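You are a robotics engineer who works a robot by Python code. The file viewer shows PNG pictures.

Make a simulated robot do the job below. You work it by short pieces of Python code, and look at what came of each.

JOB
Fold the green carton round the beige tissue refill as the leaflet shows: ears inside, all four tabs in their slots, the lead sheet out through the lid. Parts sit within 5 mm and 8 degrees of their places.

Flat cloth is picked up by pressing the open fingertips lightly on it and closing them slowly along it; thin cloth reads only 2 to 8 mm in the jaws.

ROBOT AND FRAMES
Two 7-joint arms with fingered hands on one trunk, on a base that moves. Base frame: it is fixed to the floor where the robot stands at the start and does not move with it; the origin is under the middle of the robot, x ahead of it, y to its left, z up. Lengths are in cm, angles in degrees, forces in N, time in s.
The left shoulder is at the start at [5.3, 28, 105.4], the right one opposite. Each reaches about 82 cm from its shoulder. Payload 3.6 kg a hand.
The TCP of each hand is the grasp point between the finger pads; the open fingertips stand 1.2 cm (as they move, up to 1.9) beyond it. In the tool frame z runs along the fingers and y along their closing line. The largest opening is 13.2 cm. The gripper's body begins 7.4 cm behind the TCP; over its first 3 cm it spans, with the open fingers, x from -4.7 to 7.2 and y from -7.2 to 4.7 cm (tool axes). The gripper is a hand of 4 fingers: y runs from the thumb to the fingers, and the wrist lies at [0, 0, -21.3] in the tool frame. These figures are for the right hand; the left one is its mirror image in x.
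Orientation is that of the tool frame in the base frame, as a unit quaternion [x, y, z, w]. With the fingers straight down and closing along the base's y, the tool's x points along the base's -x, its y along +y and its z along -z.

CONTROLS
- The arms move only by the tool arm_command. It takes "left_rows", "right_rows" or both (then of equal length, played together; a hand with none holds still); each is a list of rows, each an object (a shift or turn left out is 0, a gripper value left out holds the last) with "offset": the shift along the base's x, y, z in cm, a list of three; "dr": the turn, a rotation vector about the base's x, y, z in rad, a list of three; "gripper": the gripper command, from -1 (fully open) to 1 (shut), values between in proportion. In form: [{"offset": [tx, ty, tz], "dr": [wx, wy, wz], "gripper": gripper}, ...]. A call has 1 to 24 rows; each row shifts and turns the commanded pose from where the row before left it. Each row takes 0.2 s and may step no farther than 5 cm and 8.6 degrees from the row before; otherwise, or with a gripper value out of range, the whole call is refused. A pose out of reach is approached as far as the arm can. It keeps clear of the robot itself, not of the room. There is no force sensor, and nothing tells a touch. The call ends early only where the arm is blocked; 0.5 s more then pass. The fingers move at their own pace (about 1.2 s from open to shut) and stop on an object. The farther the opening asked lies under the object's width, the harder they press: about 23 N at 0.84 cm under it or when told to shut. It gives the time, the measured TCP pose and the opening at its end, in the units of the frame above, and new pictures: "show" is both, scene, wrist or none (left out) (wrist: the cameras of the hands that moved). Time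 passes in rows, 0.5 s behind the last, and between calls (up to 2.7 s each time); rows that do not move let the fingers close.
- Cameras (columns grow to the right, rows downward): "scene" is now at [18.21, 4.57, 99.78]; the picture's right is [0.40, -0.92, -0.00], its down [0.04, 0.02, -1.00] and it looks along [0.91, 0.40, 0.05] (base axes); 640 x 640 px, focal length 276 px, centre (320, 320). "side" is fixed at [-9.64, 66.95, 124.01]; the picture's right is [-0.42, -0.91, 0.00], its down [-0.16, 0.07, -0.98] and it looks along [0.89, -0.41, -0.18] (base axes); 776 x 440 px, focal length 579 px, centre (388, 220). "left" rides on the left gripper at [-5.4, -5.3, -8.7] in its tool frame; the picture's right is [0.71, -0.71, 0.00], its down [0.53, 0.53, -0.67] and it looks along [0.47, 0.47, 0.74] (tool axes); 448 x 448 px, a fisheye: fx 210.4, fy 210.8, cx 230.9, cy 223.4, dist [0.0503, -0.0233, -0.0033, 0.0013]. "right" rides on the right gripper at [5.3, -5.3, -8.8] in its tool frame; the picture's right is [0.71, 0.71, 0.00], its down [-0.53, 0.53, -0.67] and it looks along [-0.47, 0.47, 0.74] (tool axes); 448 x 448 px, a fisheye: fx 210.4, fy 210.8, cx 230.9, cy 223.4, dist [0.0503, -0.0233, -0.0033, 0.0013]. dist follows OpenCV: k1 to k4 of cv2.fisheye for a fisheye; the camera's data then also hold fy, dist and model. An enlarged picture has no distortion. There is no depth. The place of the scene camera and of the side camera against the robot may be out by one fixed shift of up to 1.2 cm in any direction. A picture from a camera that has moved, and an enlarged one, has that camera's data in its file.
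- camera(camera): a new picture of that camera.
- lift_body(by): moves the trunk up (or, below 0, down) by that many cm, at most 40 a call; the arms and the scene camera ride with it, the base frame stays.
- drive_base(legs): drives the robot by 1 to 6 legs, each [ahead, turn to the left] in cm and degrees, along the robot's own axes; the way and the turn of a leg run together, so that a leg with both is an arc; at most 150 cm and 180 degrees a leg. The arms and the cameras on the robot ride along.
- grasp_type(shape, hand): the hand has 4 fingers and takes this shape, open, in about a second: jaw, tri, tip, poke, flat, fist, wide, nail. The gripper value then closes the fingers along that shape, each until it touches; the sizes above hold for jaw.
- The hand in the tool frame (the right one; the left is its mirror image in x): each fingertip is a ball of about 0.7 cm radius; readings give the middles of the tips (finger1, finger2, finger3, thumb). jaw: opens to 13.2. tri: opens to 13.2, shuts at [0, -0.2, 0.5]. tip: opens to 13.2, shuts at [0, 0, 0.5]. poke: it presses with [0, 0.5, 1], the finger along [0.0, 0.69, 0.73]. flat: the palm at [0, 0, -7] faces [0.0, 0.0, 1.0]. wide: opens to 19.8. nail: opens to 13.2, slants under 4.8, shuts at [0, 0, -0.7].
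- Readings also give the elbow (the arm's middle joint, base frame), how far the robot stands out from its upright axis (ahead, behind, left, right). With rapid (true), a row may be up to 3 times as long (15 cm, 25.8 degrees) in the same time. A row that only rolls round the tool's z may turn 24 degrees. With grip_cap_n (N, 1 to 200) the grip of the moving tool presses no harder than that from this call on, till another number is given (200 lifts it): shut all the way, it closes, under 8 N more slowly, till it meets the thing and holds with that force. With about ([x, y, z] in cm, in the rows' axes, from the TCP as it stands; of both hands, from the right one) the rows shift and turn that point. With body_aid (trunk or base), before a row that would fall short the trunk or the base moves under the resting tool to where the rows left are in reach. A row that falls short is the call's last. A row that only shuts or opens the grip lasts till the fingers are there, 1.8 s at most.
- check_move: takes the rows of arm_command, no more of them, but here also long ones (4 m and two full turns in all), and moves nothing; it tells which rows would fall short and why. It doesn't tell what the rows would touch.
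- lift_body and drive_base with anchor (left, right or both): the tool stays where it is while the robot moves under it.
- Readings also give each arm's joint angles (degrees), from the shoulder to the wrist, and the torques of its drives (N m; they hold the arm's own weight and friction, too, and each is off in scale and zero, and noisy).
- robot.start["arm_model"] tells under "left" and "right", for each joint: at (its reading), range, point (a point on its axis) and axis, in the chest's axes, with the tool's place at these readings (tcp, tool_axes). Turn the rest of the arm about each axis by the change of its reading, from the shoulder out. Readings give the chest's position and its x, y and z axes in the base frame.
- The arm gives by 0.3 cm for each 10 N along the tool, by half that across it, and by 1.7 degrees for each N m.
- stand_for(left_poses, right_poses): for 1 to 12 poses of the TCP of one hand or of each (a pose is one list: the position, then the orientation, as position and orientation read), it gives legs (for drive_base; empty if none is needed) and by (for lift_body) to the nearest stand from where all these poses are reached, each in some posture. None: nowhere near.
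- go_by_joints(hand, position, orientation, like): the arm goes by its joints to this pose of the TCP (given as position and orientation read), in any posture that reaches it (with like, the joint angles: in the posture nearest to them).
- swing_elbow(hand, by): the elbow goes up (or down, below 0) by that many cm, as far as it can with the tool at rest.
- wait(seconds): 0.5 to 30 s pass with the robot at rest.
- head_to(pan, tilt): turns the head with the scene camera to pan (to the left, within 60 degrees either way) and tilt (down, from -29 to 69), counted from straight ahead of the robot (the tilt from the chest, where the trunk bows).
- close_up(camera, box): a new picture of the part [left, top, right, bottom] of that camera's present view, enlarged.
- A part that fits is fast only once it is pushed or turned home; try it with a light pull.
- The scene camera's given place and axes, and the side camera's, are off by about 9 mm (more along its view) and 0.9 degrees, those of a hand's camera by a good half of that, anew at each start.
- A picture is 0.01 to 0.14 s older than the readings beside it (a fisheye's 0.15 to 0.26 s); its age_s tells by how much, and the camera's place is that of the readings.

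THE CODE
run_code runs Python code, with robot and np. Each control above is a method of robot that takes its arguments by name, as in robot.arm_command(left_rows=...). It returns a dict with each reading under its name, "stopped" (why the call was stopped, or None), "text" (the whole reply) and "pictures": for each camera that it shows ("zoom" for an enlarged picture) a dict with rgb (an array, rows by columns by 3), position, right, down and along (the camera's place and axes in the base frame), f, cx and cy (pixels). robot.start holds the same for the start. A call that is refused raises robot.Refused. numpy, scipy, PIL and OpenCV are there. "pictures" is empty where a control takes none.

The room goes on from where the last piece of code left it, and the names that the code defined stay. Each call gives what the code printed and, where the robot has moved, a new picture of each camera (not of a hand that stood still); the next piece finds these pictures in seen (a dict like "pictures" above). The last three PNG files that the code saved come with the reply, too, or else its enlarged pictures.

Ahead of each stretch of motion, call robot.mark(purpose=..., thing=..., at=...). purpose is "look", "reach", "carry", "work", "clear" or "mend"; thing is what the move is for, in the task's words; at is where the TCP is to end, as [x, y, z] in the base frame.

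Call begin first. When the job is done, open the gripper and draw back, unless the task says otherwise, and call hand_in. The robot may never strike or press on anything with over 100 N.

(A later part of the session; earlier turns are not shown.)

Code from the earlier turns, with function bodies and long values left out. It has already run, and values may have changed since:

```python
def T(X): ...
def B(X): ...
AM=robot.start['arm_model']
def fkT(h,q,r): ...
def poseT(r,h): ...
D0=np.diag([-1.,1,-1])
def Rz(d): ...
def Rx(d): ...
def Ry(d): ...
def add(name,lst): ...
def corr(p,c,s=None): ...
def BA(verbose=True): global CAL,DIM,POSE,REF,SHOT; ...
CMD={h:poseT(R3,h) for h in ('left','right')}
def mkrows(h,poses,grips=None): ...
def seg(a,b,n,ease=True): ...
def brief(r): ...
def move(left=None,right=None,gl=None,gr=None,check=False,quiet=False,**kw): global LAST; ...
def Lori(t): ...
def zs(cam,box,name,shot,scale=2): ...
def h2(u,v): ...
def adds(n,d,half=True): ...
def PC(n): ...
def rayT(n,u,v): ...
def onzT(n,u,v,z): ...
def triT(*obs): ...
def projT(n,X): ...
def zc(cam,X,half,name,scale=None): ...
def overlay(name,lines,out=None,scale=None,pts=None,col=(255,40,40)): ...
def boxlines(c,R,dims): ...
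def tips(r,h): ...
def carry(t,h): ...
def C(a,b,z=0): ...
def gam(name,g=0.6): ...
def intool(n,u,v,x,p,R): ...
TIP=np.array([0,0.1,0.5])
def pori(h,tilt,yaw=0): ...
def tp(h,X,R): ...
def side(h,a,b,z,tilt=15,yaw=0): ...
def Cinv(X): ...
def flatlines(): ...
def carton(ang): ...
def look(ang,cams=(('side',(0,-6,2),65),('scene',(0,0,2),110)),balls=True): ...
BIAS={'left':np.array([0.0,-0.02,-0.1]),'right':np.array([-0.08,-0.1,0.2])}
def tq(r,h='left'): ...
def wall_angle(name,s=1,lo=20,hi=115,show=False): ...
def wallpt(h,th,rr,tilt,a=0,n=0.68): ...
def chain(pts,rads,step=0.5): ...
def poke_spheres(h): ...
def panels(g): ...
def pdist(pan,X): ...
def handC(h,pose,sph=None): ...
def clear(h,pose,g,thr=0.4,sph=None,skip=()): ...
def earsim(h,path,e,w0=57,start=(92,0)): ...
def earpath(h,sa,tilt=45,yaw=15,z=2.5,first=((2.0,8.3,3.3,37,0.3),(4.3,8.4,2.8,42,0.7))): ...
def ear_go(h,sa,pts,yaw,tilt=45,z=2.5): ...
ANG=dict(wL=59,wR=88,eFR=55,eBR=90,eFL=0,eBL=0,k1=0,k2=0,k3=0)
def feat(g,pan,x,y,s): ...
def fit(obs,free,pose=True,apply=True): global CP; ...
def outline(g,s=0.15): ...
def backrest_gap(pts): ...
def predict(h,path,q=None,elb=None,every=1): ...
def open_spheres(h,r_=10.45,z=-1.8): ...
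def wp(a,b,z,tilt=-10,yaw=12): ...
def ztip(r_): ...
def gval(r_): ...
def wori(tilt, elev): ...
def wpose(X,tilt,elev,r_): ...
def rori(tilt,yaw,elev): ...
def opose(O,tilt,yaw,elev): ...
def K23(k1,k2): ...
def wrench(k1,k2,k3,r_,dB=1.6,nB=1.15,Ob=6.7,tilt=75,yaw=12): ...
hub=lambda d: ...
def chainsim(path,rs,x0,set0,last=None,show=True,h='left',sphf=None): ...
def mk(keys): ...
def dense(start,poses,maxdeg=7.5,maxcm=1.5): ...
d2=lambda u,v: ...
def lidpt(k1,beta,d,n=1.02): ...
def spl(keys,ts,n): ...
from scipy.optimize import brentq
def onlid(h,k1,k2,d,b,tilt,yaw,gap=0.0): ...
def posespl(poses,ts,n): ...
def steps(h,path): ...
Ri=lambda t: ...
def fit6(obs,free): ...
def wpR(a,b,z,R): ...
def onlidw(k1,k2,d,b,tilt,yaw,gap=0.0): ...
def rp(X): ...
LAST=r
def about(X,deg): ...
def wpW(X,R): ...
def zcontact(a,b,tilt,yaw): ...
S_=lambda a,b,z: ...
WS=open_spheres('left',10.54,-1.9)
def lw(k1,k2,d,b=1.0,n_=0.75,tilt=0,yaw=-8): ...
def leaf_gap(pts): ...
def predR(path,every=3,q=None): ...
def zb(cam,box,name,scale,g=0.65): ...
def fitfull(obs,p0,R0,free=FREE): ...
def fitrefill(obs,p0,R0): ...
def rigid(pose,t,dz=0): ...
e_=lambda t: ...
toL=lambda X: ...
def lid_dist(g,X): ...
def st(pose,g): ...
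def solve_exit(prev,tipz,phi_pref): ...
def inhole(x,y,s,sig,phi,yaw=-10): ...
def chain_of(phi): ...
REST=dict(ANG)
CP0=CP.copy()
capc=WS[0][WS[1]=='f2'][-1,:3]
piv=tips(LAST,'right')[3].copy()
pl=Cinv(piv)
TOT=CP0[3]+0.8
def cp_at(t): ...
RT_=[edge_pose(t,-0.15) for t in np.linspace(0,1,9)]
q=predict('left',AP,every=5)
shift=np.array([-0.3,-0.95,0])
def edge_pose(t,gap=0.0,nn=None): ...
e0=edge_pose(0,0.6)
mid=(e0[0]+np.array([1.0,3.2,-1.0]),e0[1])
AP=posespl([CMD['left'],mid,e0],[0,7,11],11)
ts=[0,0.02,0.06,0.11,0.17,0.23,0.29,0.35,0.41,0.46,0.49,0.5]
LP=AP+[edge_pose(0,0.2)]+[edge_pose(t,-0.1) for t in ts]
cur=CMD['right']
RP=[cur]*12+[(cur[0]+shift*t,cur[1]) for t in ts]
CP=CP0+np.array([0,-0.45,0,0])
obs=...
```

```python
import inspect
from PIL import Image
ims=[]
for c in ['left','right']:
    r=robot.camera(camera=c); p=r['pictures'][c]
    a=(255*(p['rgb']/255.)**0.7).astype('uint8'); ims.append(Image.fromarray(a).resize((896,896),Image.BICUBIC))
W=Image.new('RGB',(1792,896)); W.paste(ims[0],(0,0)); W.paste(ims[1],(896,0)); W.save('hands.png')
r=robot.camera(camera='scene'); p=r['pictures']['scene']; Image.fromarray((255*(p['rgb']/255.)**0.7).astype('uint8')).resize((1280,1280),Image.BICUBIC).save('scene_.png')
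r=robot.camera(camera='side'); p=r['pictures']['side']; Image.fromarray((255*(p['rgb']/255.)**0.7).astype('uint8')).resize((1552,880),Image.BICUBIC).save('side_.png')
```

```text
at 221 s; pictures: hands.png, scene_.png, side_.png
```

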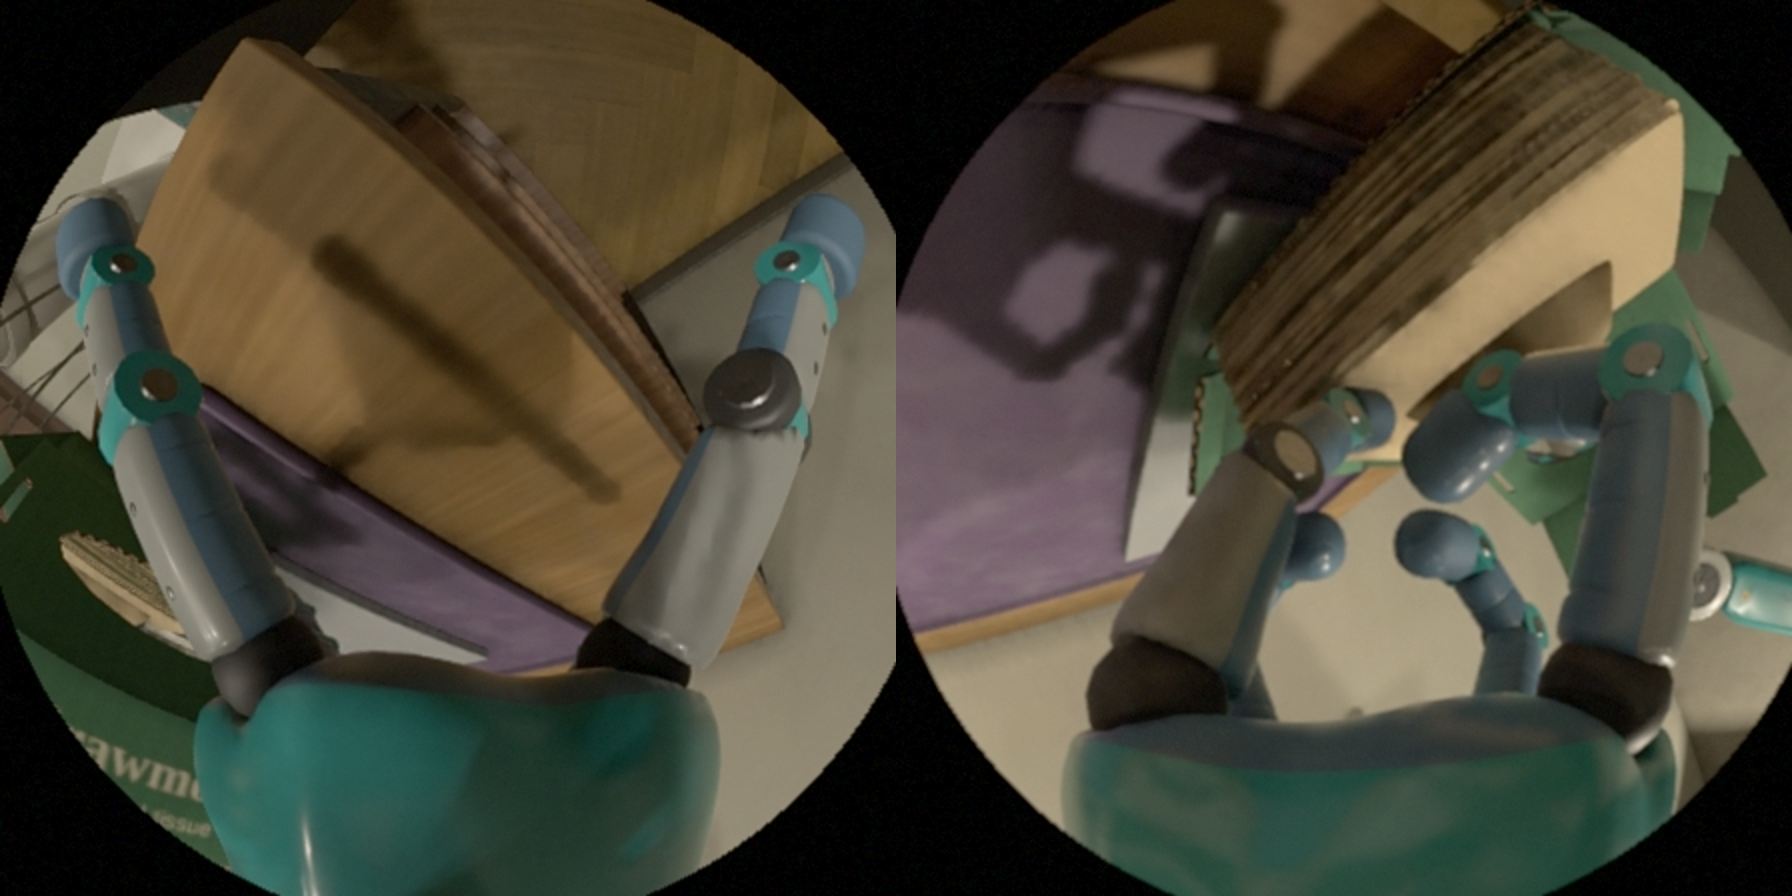

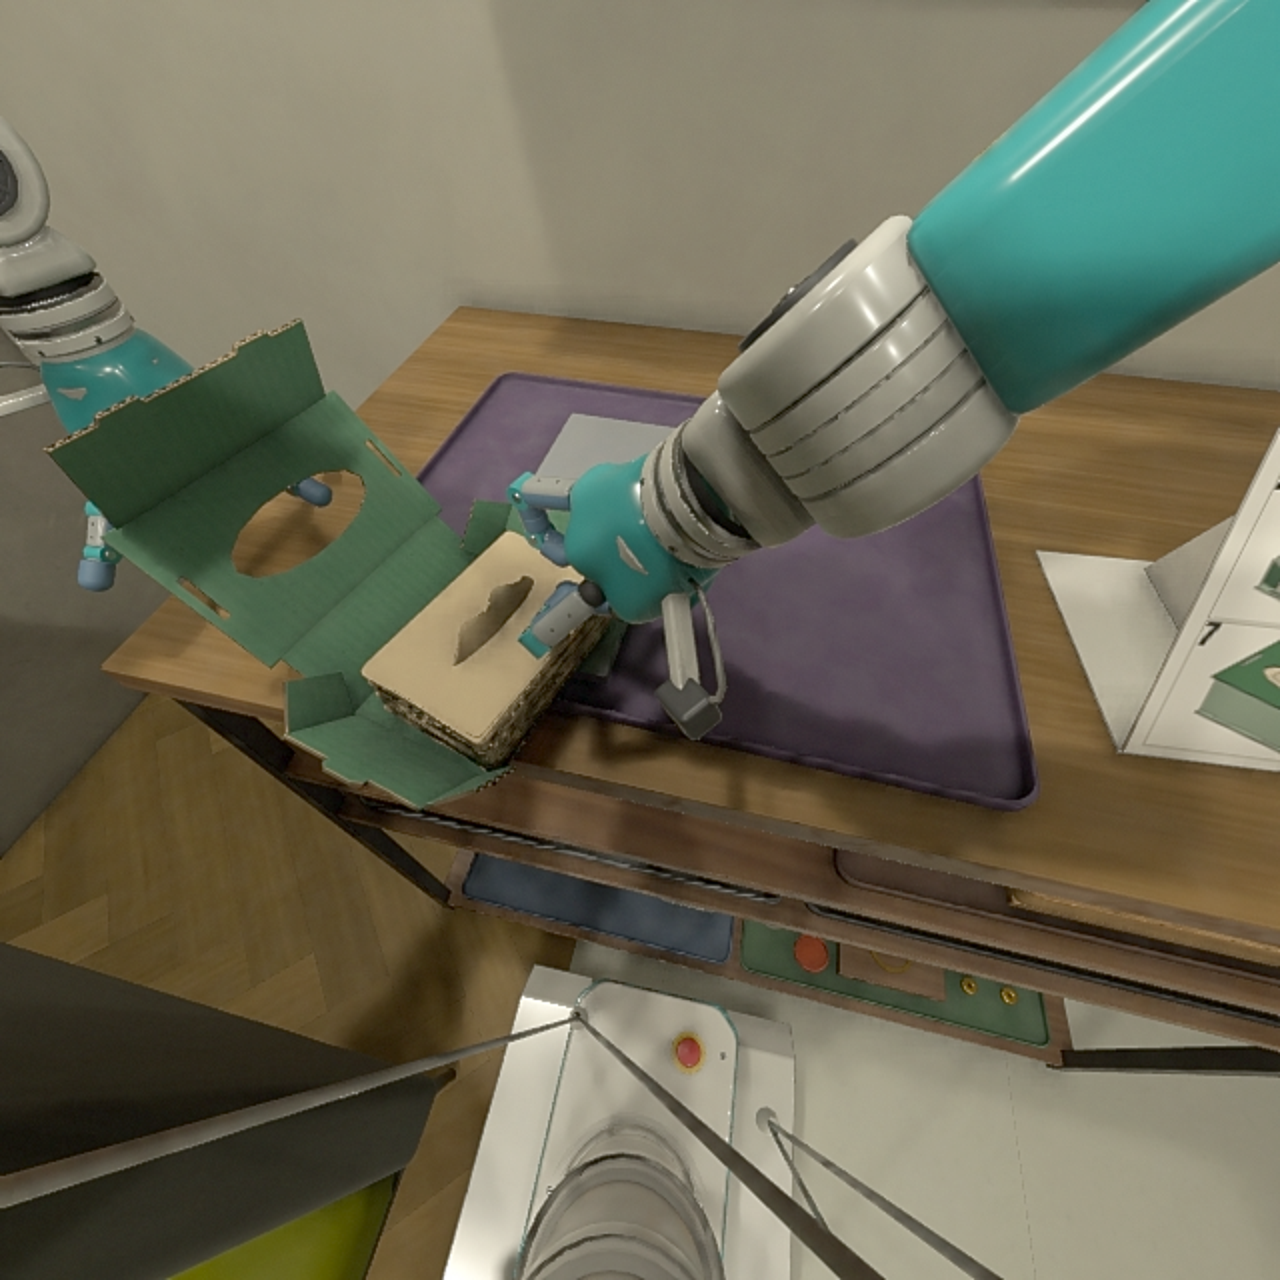

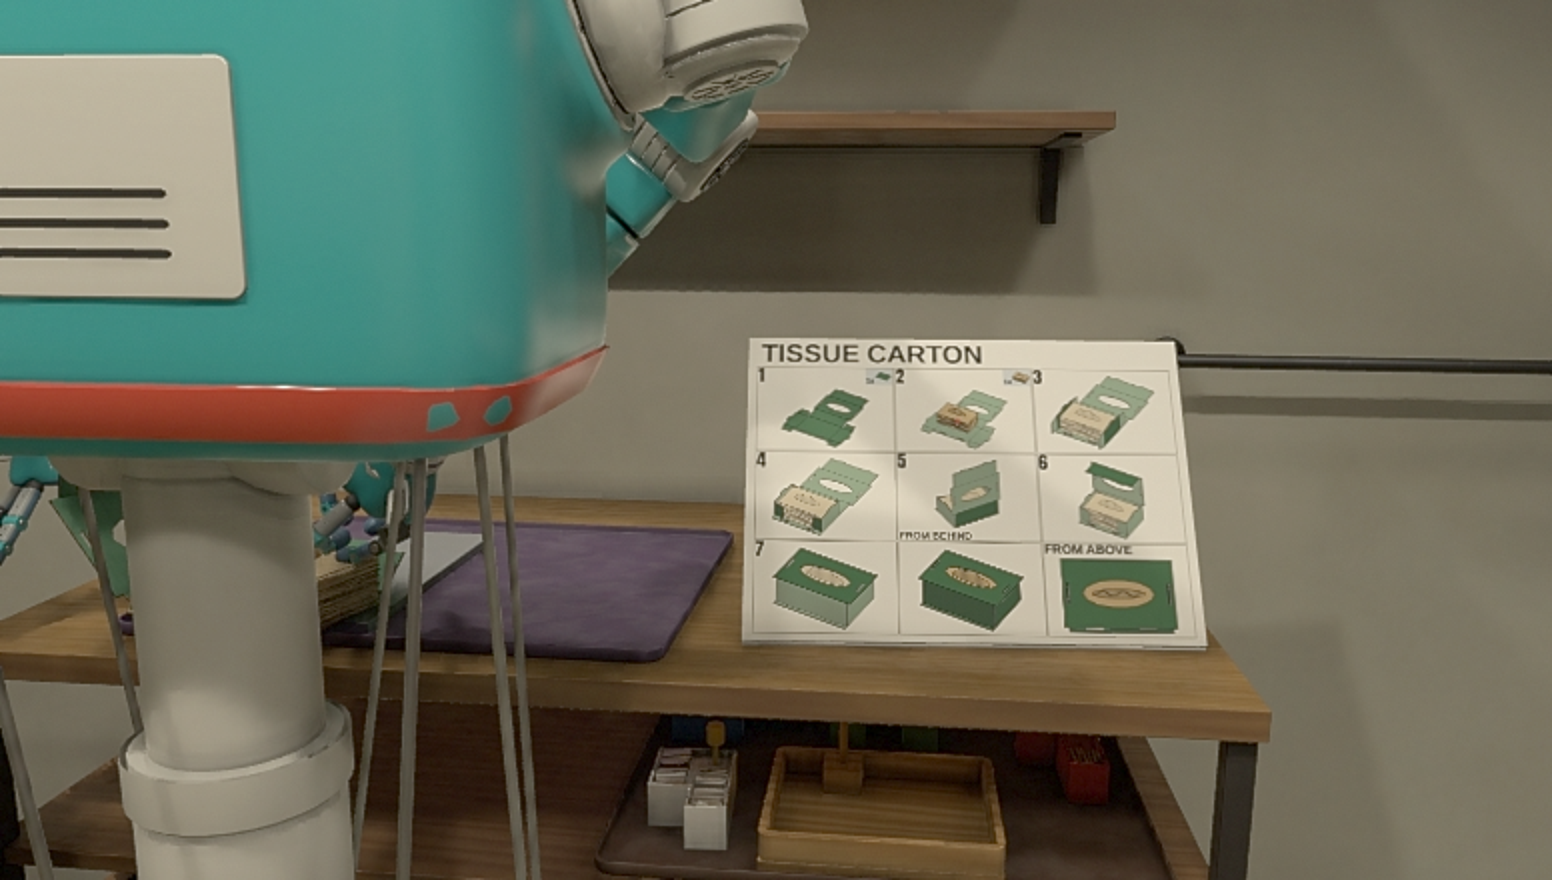

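```python
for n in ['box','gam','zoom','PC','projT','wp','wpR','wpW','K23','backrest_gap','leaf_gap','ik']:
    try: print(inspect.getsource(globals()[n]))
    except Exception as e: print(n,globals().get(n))
brief(LAST)
zb('scene',[120,230,340,450],'s1',2)
overlay('s1',outline(ANG),out='s1o',scale=2)
zb('right',[100,0,448,348],'r1',2)
```

```text
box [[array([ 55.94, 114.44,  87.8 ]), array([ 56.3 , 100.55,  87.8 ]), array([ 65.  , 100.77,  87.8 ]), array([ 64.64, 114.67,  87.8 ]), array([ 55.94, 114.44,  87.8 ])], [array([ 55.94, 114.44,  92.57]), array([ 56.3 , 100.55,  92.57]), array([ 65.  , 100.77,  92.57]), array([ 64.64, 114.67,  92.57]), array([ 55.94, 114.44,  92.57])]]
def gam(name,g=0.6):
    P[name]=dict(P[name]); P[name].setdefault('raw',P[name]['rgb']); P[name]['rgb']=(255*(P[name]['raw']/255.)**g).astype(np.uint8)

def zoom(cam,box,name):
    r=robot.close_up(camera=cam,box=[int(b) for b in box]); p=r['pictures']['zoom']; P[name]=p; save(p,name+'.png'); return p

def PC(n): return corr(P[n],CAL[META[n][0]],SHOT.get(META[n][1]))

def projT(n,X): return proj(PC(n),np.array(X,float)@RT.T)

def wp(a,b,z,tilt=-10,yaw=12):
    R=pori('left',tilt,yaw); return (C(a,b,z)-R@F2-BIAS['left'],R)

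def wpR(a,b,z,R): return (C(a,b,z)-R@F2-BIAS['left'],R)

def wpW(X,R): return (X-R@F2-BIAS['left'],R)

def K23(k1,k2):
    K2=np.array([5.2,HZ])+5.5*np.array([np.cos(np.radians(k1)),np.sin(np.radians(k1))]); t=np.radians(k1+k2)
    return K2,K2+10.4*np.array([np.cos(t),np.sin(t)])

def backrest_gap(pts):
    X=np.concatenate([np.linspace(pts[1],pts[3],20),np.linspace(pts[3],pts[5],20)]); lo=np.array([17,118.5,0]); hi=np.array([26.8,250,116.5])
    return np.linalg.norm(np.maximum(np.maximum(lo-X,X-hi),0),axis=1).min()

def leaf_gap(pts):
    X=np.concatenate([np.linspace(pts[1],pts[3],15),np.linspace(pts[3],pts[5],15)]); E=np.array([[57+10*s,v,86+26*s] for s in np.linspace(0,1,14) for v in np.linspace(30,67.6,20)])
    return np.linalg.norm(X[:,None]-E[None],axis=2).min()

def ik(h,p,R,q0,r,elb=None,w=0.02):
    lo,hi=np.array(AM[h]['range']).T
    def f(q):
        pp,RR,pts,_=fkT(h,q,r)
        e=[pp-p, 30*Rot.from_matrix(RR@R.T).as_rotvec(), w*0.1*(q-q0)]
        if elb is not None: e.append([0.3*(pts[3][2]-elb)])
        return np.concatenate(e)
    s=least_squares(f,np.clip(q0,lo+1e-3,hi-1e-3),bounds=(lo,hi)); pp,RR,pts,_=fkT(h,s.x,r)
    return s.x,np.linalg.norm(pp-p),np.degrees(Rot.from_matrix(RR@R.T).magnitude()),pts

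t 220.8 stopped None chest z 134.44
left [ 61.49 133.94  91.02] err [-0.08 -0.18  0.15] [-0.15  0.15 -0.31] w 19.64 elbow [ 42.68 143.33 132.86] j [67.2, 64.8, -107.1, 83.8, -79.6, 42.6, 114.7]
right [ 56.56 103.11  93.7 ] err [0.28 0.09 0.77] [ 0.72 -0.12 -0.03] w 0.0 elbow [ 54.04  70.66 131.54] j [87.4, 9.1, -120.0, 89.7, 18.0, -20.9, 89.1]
at 221 s; pictures: s1.png, s1o.png, r1.png
```

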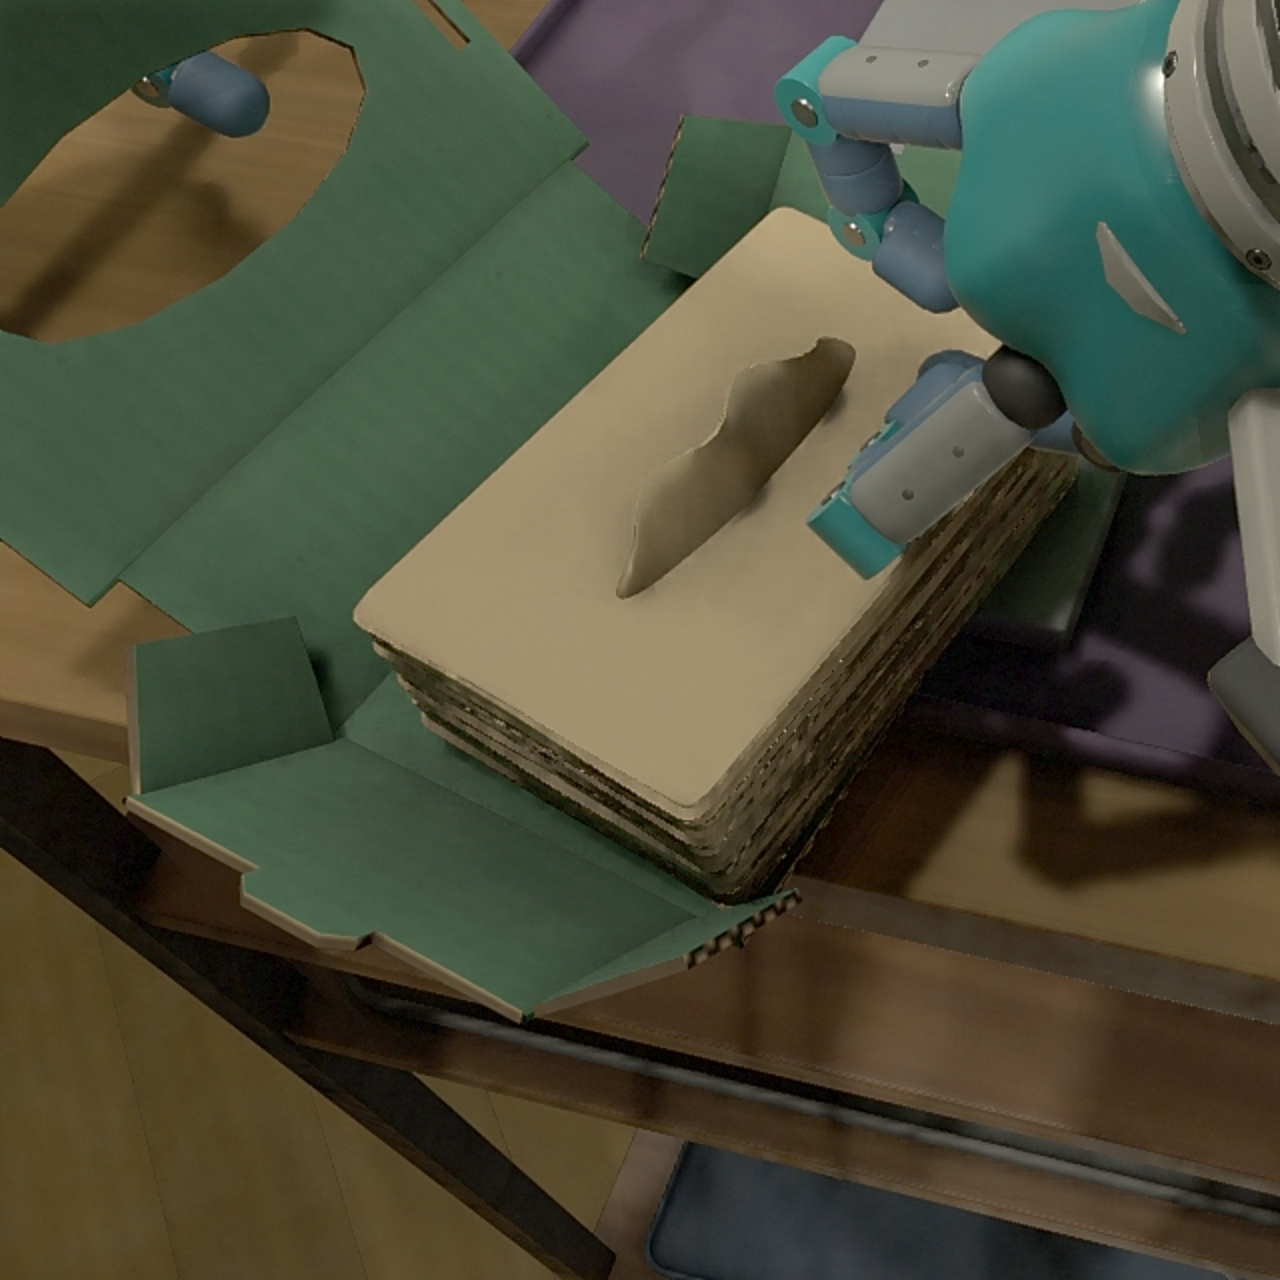

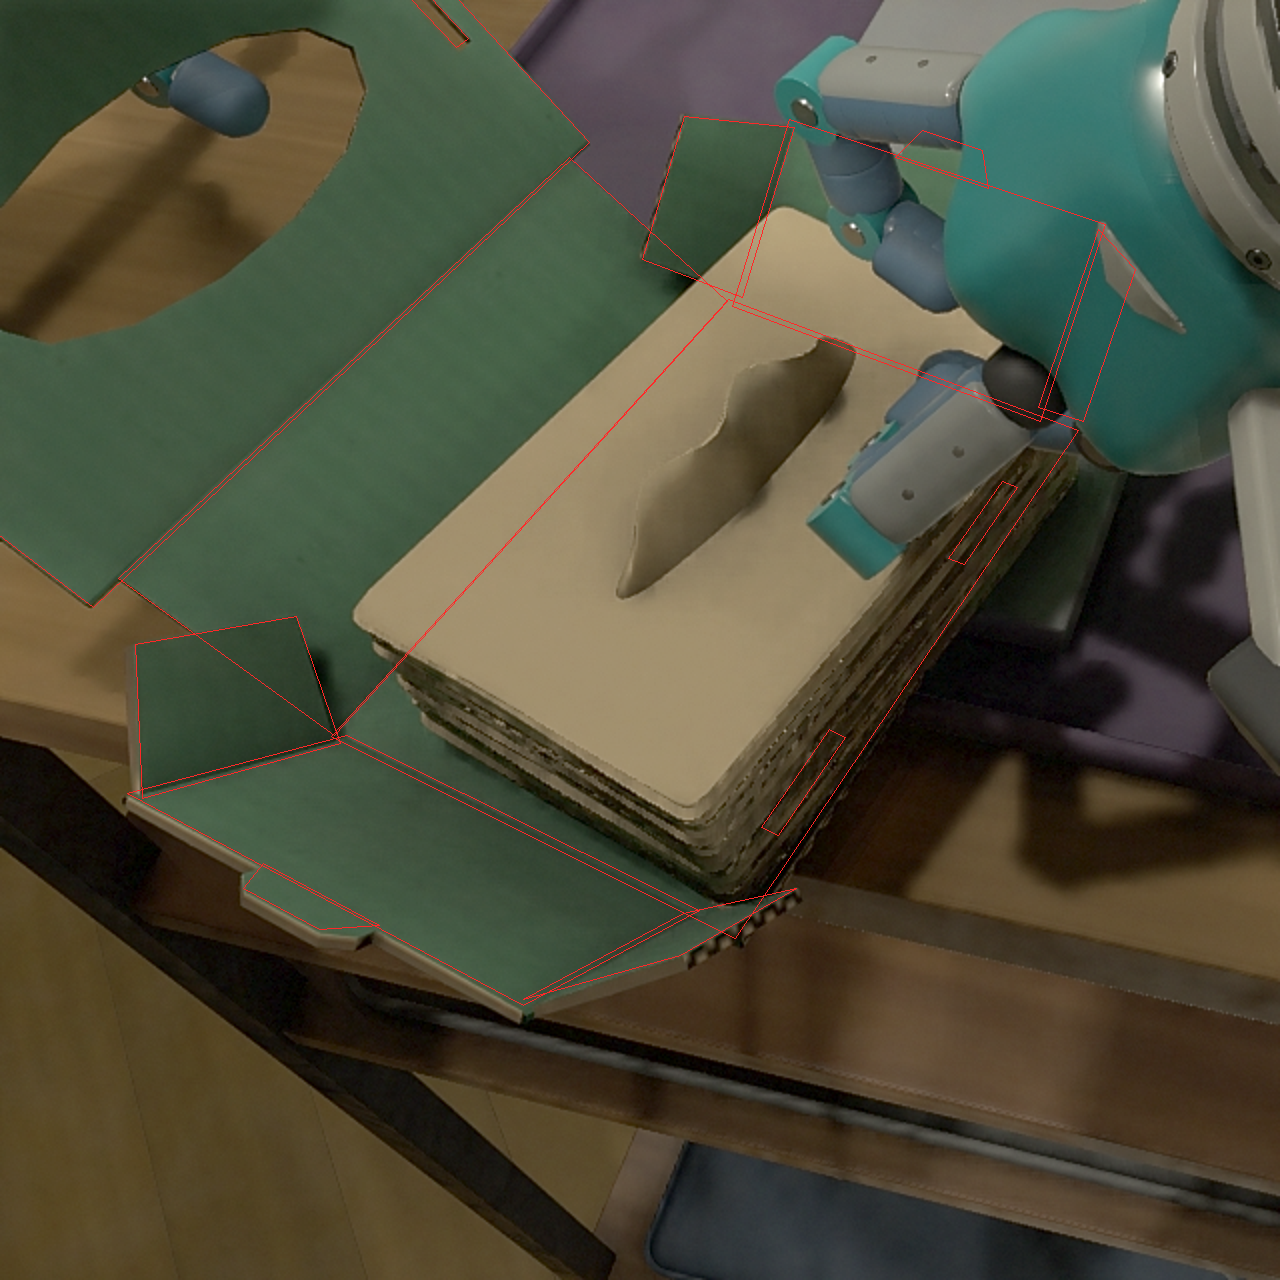

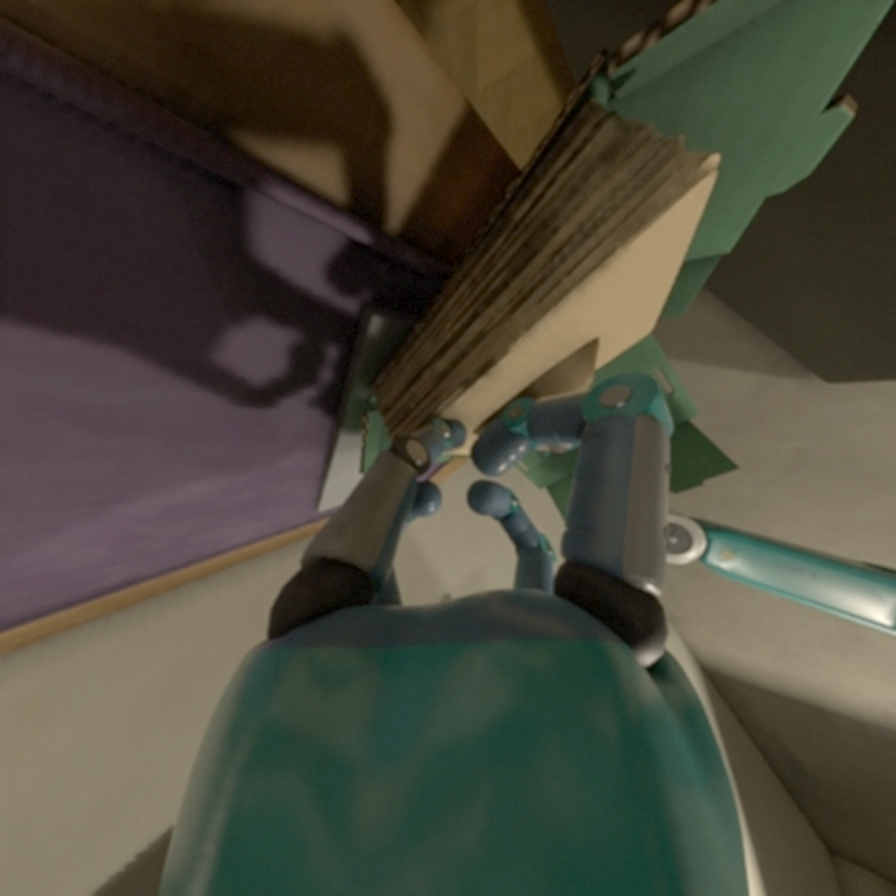

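```python
np.set_printoptions(precision=2,suppress=True,linewidth=150)
print(set(WS[1])); print(AM['left']['range'])
S,N=WS
for nm in set(N): print(nm,S[N==nm][[0,-1]],(N==nm).sum())
tipR=poseT(LAST,'right'); tr=tipR[0]+tipR[1]@TIP; print('tip',tr,Cinv(tr))
def refbox(a,b,yaw):
    c=[np.array([a,b,0])+Rz(yaw)@[x*4.35,y*6.95,0] for x,y in [(-1,1),(-1,-1),(1,-1),(1,1),(-1,1)]]
    return [[C(*(p+[0,0,z])) for p in c] for z in (0.0,4.77)]
overlay('s1',refbox(-1.75,0,-3),out='s1o',scale=2)
```

```text
{np.str_('fx+'), np.str_('f2'), np.str_('palm'), np.str_('cam'), np.str_('fx-'), np.str_('th')}
[[-66.0, 170.0], [-23.0, 147.0], [-147.0, 147.0], [2.0, 144.0], [-164.0, 164.0], [-115.0, 115.0], [-172.0, 172.0]]
fx+ [[ 3.7   0.   -7.9   0.75]
 [10.6   0.   -2.12  0.85]] 19
f2 [[ 0.    3.7  -7.9   0.75]
 [ 0.   10.6  -2.12  0.85]] 19
palm [[  0.    0.  -11.    4.2]
 [  0.    0.  -11.    4.2]] 1
cam [[-5.4 -5.4 -9.6  1.9]
 [-5.4 -5.4 -9.6  1.9]] 1
fx- [[ -3.7    0.    -7.9    0.75]
 [-10.6    0.    -2.12   0.85]] 19
th [[  0.    -3.7   -7.9    0.75]
 [  0.   -10.6   -2.12   0.85]] 19
tip [ 56.68 103.49  93.37] [-5.13 -3.61  5.57]
at 221 s; pictures: s1o.png
```

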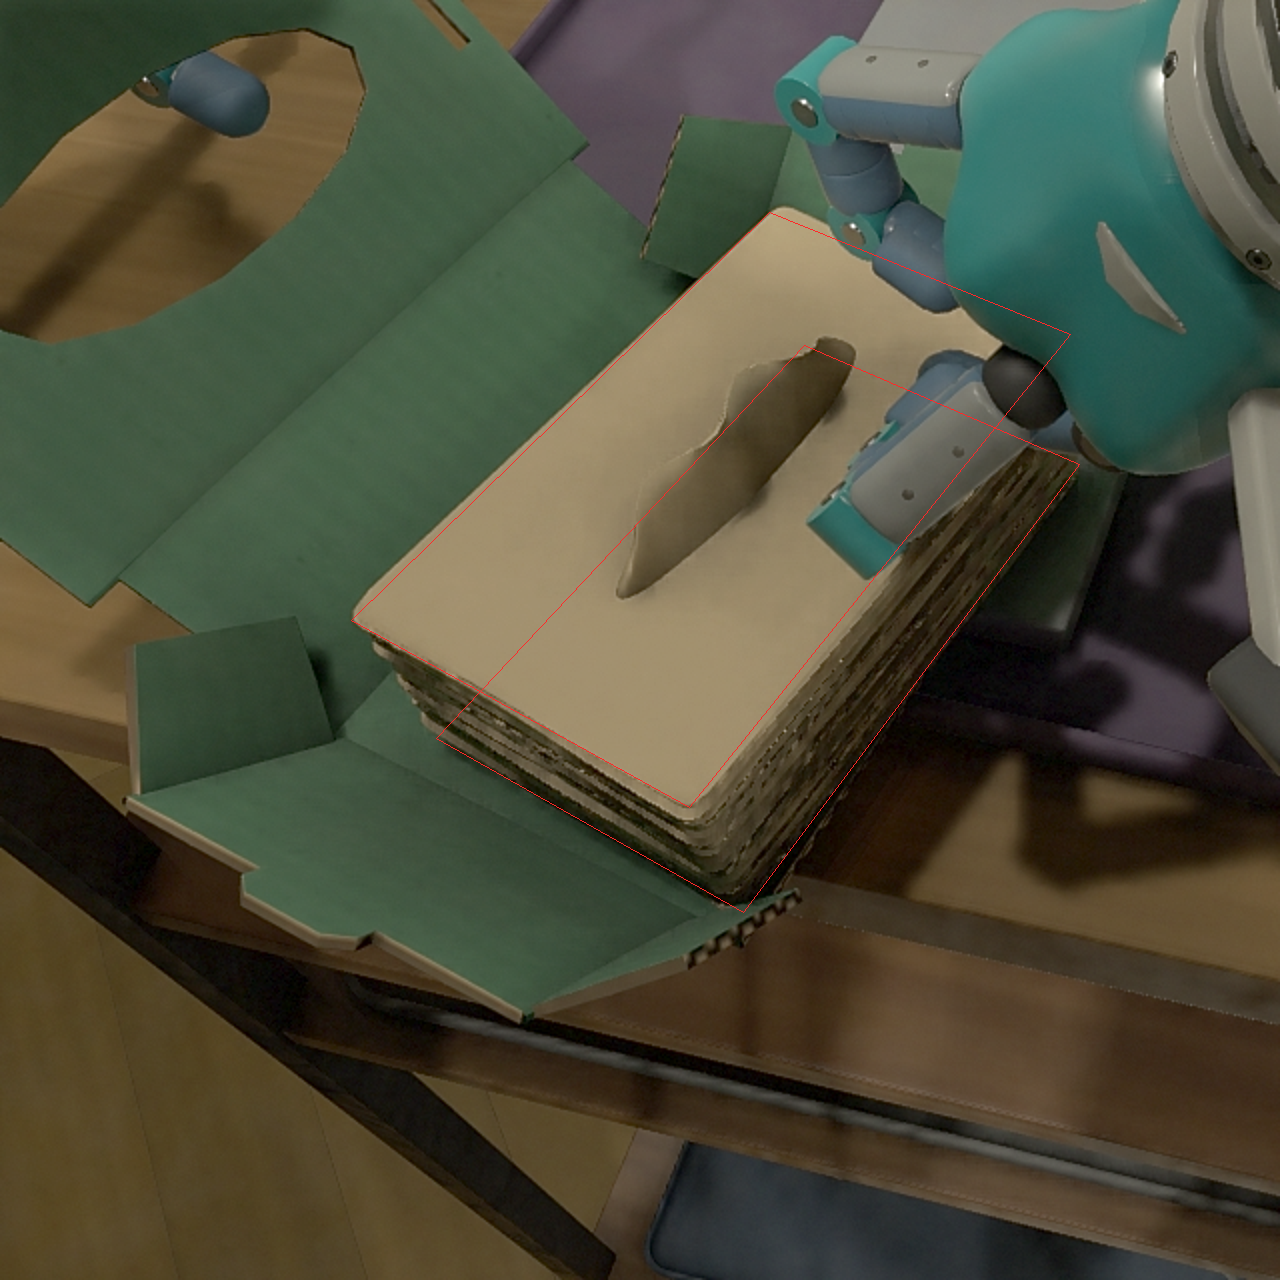

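```python
G0=dict(ANG); CP0=CP.copy()
capx=np.array([10.44,0,-2.25])
def hookpose(phi,d,deep,gap=0.0,tilt=0):
    # x+ finger points along phi (carton frame); cap centre lies `deep` behind the lid plane
    R=Rz(CP[3]+phi)@Ry(tilt)@Rz(180)@D0
    a,z=lidpt(G0['k1'],180-G0['k1']-G0['k2'],d,deep); pan=panels(G0)['lid']; m=WS[1]=='fx+'
    def pose(b): return (C(a,b,z)-R@capx-BIAS['left'],R)
    def f(b):
        X,rad,_=handC('left',pose(b),(WS[0][m],WS[1][m])); return (pdist(pan,X)-rad).min()-gap
    b=12.
    while f(b)>0: b-=0.1
    b=brentq(f,b,b+0.1); return pose(b),(a,b,z)
for phi in (-25,-35,-45):
    ps,abz=hookpose(phi,6.0,1.3)
    print(phi,np.round(abz,2),ps[0],ps[1][:,0],clear('left',ps,G0,thr=3,sph=WS))
    X,rad,Nn=handC('left',ps,WS)
    for nm in ('f2','th','fx-'): x=X[Nn==nm][-1]; print('   ',nm,x,C(*x))
```

```text
-25 [14.12  8.93  7.36] [ 42.39 116.97  92.79] [0.61 0.79 0.  ] {'fx+-lid': -0.0, 'f2-refill': 1.57}
    f2 [0.18 3.74 7.22] [ 50.68 110.28  95.02]
    th [ 9.14 22.95  7.22] [ 33.93 123.25  95.02]
    fx- [-4.95 17.82  7.22] [ 35.82 108.39  95.02]
-35 [14.12  8.81  7.36] [ 41.17 118.18  92.79] [0.74 0.67 0.  ] {'fx+-lid': -0.0, 'f2-refill': 1.57}
    f2 [-0.51  6.12  7.22] [ 48.21 110.13  95.02]
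    th [11.65 23.48  7.22] [ 33.96 125.82  95.02]
    fx- [-3.11 20.88  7.22] [ 33.24 110.85  95.02]
-45 [14.12  8.69  7.36] [ 40.18 119.6   92.79] [0.85 0.53 0.  ] {'fx+-lid': 0.0, 'f2-refill': 2.1}
    f2 [-0.76  8.58  7.22] [ 45.76 110.44  95.02]
    th [14.23 23.57  7.22] [ 34.44 128.36  95.02]
    fx- [-0.76 23.57  7.22] [ 31.14 113.74  95.02]
at 221 s; pictures: none, as the robot has not moved
```

```python
PHI=-40
hk,abz=hookpose(PHI,6.0,1.3); pre,_=hookpose(PHI,6.0,1.3,gap=0.8)
cC=Cinv(hk[0]); print(cC,Cinv(pre[0]),Cinv(CMD['left'][0]))
def Rw(yaw,tilt=0): return Rz(yaw)@Rx(-tilt)@Rz(180)@D0
yw=CP[3]+PHI
keys=[CMD['left'],(C(25.5,7,4.0),Rw(12,3)),(C(23.0,16.0,5.0),Rw(28,1)),(C(14,18.5,5.3),Rw(yw)),(C(7.2,18.0,5.1),Rw(yw)),pre]
pathA=posespl(keys,[0,4,8,12,16,19],19)
print(steps('left',pathA))
def back_gap(pose):
    X=pose[0]+WS[0][:,:3]@pose[1].T; lo=np.array([17,118.5,0]); hi=np.array([26.8,250,116.5])
    return (np.linalg.norm(np.maximum(np.maximum(lo-X,X-hi),0),axis=1)-WS[0][:,3]).min()
for i,p_ in enumerate(pathA): print(i,p_[0],clear('left',p_,G0,thr=1.5,sph=WS),round(back_gap(p_),1))
q=predict('left',pathA,every=3)
piv=np.array([56.75,103.8,87.8])
def rot_about(pose,ang,c): return (c+Rz(ang)@(pose[0]+BIAS['left']-c)-BIAS['left'],Rz(ang)@pose[1])
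pathB=[rot_about(hk,-CP[3]*t,piv) for t in np.linspace(0,1,13)]
q=predict('left',pathB,q=q,every=2)
move(left=pathA,check=True)
```

```text
[ 6.33 15.43  4.99] [ 6.33 16.34  4.99] [25.83 -1.63  3.07]
[2.8 4.4]
0 [ 59.53 134.73  91.09] {} 21.3
1 [ 57.43 135.23  91.33] {} 19.2
2 [ 55.29 135.57  91.56] {} 17.1
3 [ 53.09 135.7   91.8 ] {} 15.0
4 [ 50.66 135.67  92.07] {} 12.8
5 [ 48.06 135.58  92.36] {'f2-lid': 1.3} 10.4
6 [ 45.64 135.44  92.62] {'f2-lid': 1.01} 8.3
7 [ 43.76 135.25  92.8 ] {'f2-lid': 0.94} 6.7
8 [ 42.3  134.19  92.91] {'f2-lid': 0.85} 5.6
9 [ 41.   131.95  93.01] {'f2-lid': 1.07} 4.6
10 [ 39.98 129.31  93.07] {} 3.7
11 [ 39.33 127.02  93.1 ] {} 3.1
12 [ 38.94 125.04  93.08] {} 2.7
13 [ 38.62 123.04  93.02] {} 2.4
14 [ 38.4  121.34  92.96] {} 2.1
15 [ 38.32 120.28  92.9 ] {} 2.1
16 [ 38.52 119.68  92.86] {} 2.3
17 [ 39.03 119.24  92.82] {'fx+-lid': 1.44} 2.8
18 [ 39.75 119.07  92.79] {'fx+-lid': 0.8} 3.5
0 [  67.   68. -109.   89.  -83.   40.  121.] elbow [ 41.35 144.47 133.41] err 0.0 gap 18.5
3 [  67.   77. -113.  103.  -98.   37.  143.] elbow [ 37.76 146.99 135.55] err 0.0 gap 19.2
6 [  63.   85. -113.  119. -116.   39.  170.] elbow [ 33.36 149.07 136.69] err 0.0 gap 15.2
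9 [  -1.   77.  -38.  129. -127.   70.  172.] elbow [ 21.45 150.16 125.71] err 0.0 gap 5.2
12 [ -10.   53.  -26.  135. -141.   94.  172.] elbow [ 17.14 144.07 114.61] err 0.0 gap 0.0
15 [ -10.   41.  -30.  137. -150.  103.  172.] elbow [ 16.98 139.39 110.08] err 0.0 gap 0.0
18 [  -7.   38.  -31.  135. -151.  105.  172.] elbow [ 18.52 138.05 108.94] err 0.0 gap 0.0
0 [  -5.   37.  -31.  134. -151.  106.  172.] elbow [ 19.38 137.76 108.69] err 0.0 gap 0.0
2 [  -0.   43.  -28.  128. -143.  101.  157.] elbow [ 22.16 140.36 110.73] err 0.0 gap 0.0
4 [   6.   46.  -28.  120. -136.   98.  142.] elbow [ 25.52 141.67 112.39] err 0.0 gap 0.0
6 [  14.   47.  -30.  111. -132.   95.  127.] elbow [ 29.36 141.74 113.65] err 0.0 gap 1.3
8 [  22.   46.  -33.  100. -130.   93.  111.] elbow [ 33.51 140.7  114.66] err 0.0 gap 4.7
10 [  31.   42.  -37.   89. -128.   90.   95.] elbow [ 37.73 138.62 115.66] err 0.0 gap 7.8
12 [  39.   37.  -41.   76. -127.   88.   80.] elbow [ 41.79 135.56 116.8 ] err 0.0 gap 10.3
every row is in reach
left fingertips at the last pose, as now bent (base frame): [[83.5, 81.9, 94.7], [95.0, 73.0, 94.5], [104.1, 84.4, 94.6], [92.5, 93.6, 94.8]]
at 221 s; pictures: scene, side
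```

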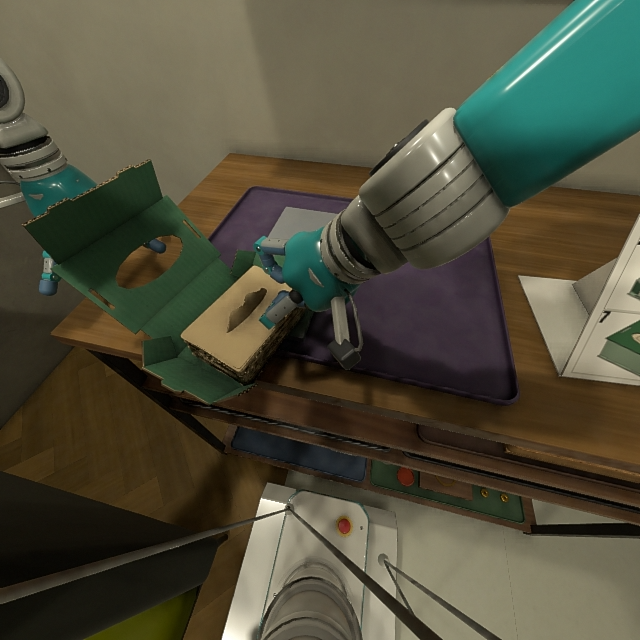

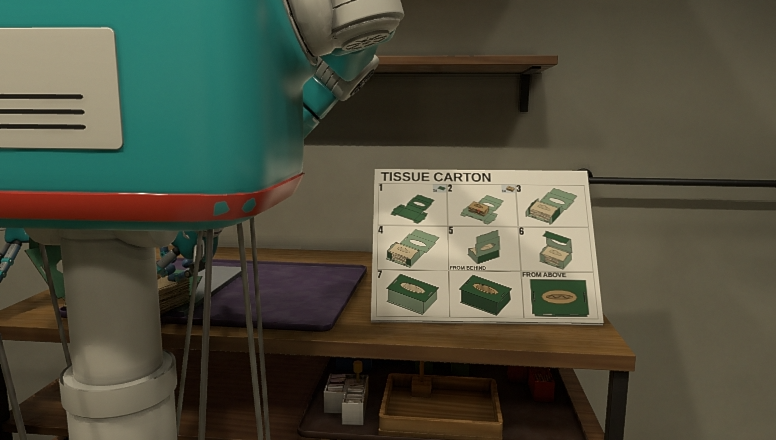

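```python
def thumbify(pose): return (pose[0],Rz(-90)@pose[1])
hkT,preT=thumbify(hk),thumbify(pre); ywT=yw-90
print(clear('left',hkT,G0,thr=3,sph=WS))
keys=[CMD['left'],(C(26.6,6.5,3.8),Rw(-16,3)),(C(24.0,16.0,5.0),Rw(-38,1)),(C(14.5,18.6,5.3),Rw(ywT)),(C(7.2,18.0,5.1),Rw(ywT)),preT]
pathA=posespl(keys,[0,3,7,11,15,18],18)
print(steps('left',pathA))
for i,p_ in enumerate(pathA): print(i,p_[0],clear('left',p_,G0,thr=1.5,sph=WS),round(back_gap(p_),1))
q=predict('left',pathA,every=3)
pathB=[rot_about(hkT,-CP[3]*t,piv) for t in np.linspace(0,1,13)]
q=predict('left',pathB,q=q,every=2)
move(left=pathA,check=True)
```

```text
{'th-lid': -0.0, 'fx+-refill': 1.61}
[3.  5.9]
0 [ 58.95 135.33  91.1 ] {} 20.8
1 [ 56.36 136.28  91.34] {} 18.3
2 [ 53.82 136.66  91.6 ] {} 16.0
3 [ 51.16 136.63  91.92] {} 13.7
4 [ 48.42 136.55  92.27] {} 11.4
5 [ 45.93 136.41  92.6 ] {} 9.4
6 [ 43.98 136.22  92.8 ] {} 8.0
7 [ 42.45 135.12  92.91] {} 7.0
8 [ 41.09 132.76  93.01] {'fx+-lid': 0.4} 5.6
9 [ 40.01 129.96  93.08] {} 4.1
10 [ 39.35 127.53  93.1 ] {} 3.3
11 [ 38.95 125.4   93.08] {} 2.9
12 [ 38.63 123.23  93.02] {} 2.9
13 [ 38.4  121.4   92.96] {} 3.9
14 [ 38.32 120.28  92.9 ] {} 4.3
15 [ 38.52 119.68  92.86] {} 4.5
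16 [ 39.03 119.24  92.82] {'th-lid': 1.44} 5.0
17 [ 39.75 119.07  92.79] {'th-lid': 0.8} 5.7
0 [  67.   69. -109.   89.  -83.   41.  112.] elbow [ 40.96 144.77 133.47] err 0.0 gap 18.5
3 [  67.   79. -114.  105.  -98.   38.  109.] elbow [ 36.74 147.54 135.97] err 0.0 gap 18.9
6 [  65.   87. -117.  120. -117.   38.  108.] elbow [ 32.86 149.22 137.48] err 0.0 gap 14.6
9 [  61.   83. -116.  132. -135.   47.  117.] elbow [ 34.07 148.81 135.52] err 0.0 gap 12.2
12 [  58.   72. -112.  138. -141.   58.  130.] elbow [ 38.01 146.53 131.47] err 0.0 gap 11.7
15 [  58.   64. -110.  138. -141.   63.  136.] elbow [ 40.44 144.4  129.07] err 0.0 gap 11.7
17 [  59.   63. -109.  136. -138.   63.  135.] elbow [ 41.26 143.77 129.08] err 0.0 gap 13.0
0 [  60.   62. -109.  135. -137.   62.  134.] elbow [ 41.67 143.48 129.27] err 0.0 gap 13.8
2 [  66.   66. -112.  129. -130.   54.  113.] elbow [ 41.52 144.23 132.51] err 0.0 gap 17.0
4 [  72.   67. -115.  121. -120.   48.   90.] elbow [ 42.25 143.82 134.56] err 0.0 gap 19.1
6 [  75.   64. -117.  112. -109.   44.   67.] elbow [ 43.66 142.61 135.44] err 0.0 gap 19.4
8 [  77.   60. -115.  101.  -98.   44.   43.] elbow [ 45.35 140.89 135.14] err 0.0 gap 19.4
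10 [  76.   55. -112.   89.  -90.   46.   21.] elbow [ 47.16 138.62 133.94] err 0.0 gap 19.1
12 [  75.   47. -108.   77.  -84.   50.    1.] elbow [ 49.   135.59 132.22] err 0.0 gap 18.7
every row is in reach
left fingertips at the last pose, as now bent (base frame): [[92.5, 93.5, 94.7], [83.7, 81.9, 94.4], [95.1, 72.8, 94.6], [104.2, 84.4, 94.7]]
at 221 s; pictures: scene, side
```

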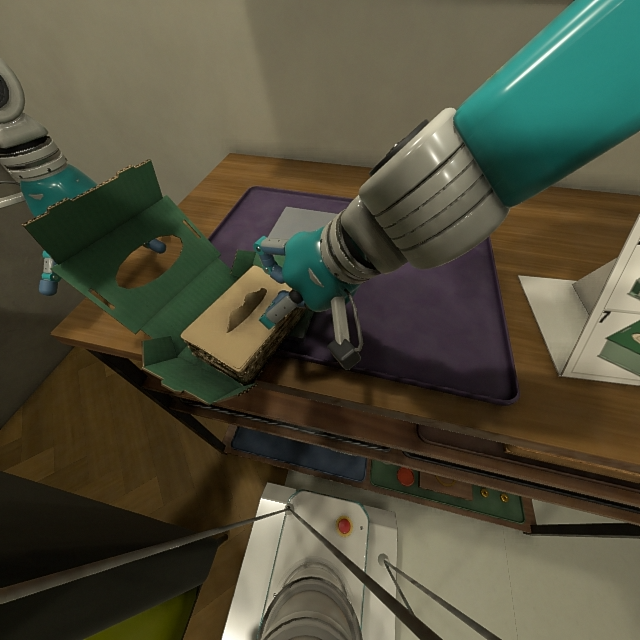

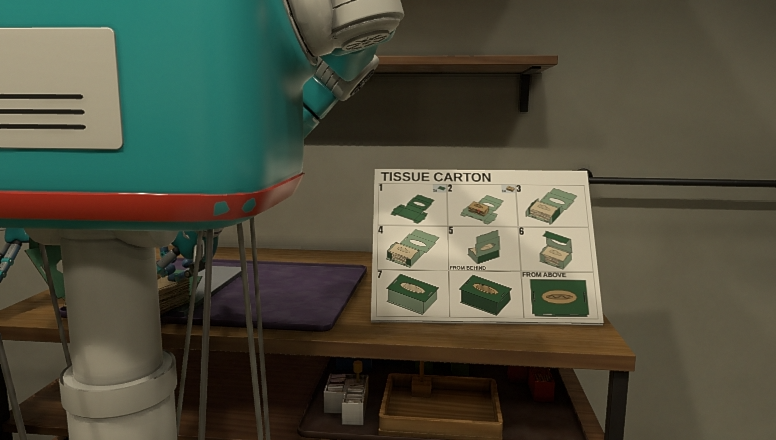

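```python
keys=[CMD['left'],(C(26.6,6.5,3.8),Rw(-18,3)),(C(24.0,17.6,5.0),Rw(-44,1)),(C(14.5,19.2,5.3),Rw(ywT)),(C(7.2,18.0,5.1),Rw(ywT)),preT]
pathA=posespl(keys,[0,3,7,11,15,18],18)
print(steps('left',pathA),[clear('left',p_,G0,thr=1.3,sph=WS) for p_ in pathA],min(back_gap(p_) for p_ in pathA))
rp=seg(CMD['right'],(CMD['right'][0]+[0.08,0.3,0],CMD['right'][1]),4)
robot.mark(purpose='mend',thing='green carton (lid edge, to turn the carton back)',at=[float(x) for x in B(preT[0])])
r=move(left=pathA[:10],right=rp)
el=T(r['left_elbow'])
if not r['stopped'] and el[2]>129:
    r=move(left=pathA[10:])
```

```text
[3.3 7.5] [{}, {}, {}, {}, {}, {}, {}, {}, {}, {}, {}, {}, {}, {}, {}, {}, {}, {'th-lid': 0.8}] 2.4989889003472725
t 223.3 stopped None chest z 134.79
left [ 39.05 129.98  93.24] err [-0.13 -0.2   0.16] [ 0.17 -0.1  -0.14] w 19.63 elbow [ 33.27 148.89 135.87] j [59.8, 83.4, -116.1, 133.6, -137.6, 47.2, 117.5]
right [ 56.52 103.4   93.81] err [0.16 0.08 0.88] [ 0.69 -0.12  0.01] w 0.0 elbow [ 53.73  70.92 131.67] j [87.0, 8.4, -120.1, 88.6, 18.0, -20.6, 89.0]
t 225.6 stopped None chest z 134.6
left [ 39.59 118.91  92.89] err [-0.16 -0.16  0.1 ] [0.   0.   0.12] w 19.59 elbow [ 41.81 143.45 129.39] j [60.0, 62.4, -110.1, 136.6, -138.7, 62.9, 136.5]
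right [ 56.52 103.38  93.79] err [0.16 0.05 0.86] [ 0.69 -0.12  0.01] w 0.0 elbow [ 54.27  70.8  131.56] j [87.4, 8.6, -120.1, 89.0, 18.3, -20.6, 89.1]
at 226 s; pictures: scene, left, side
```

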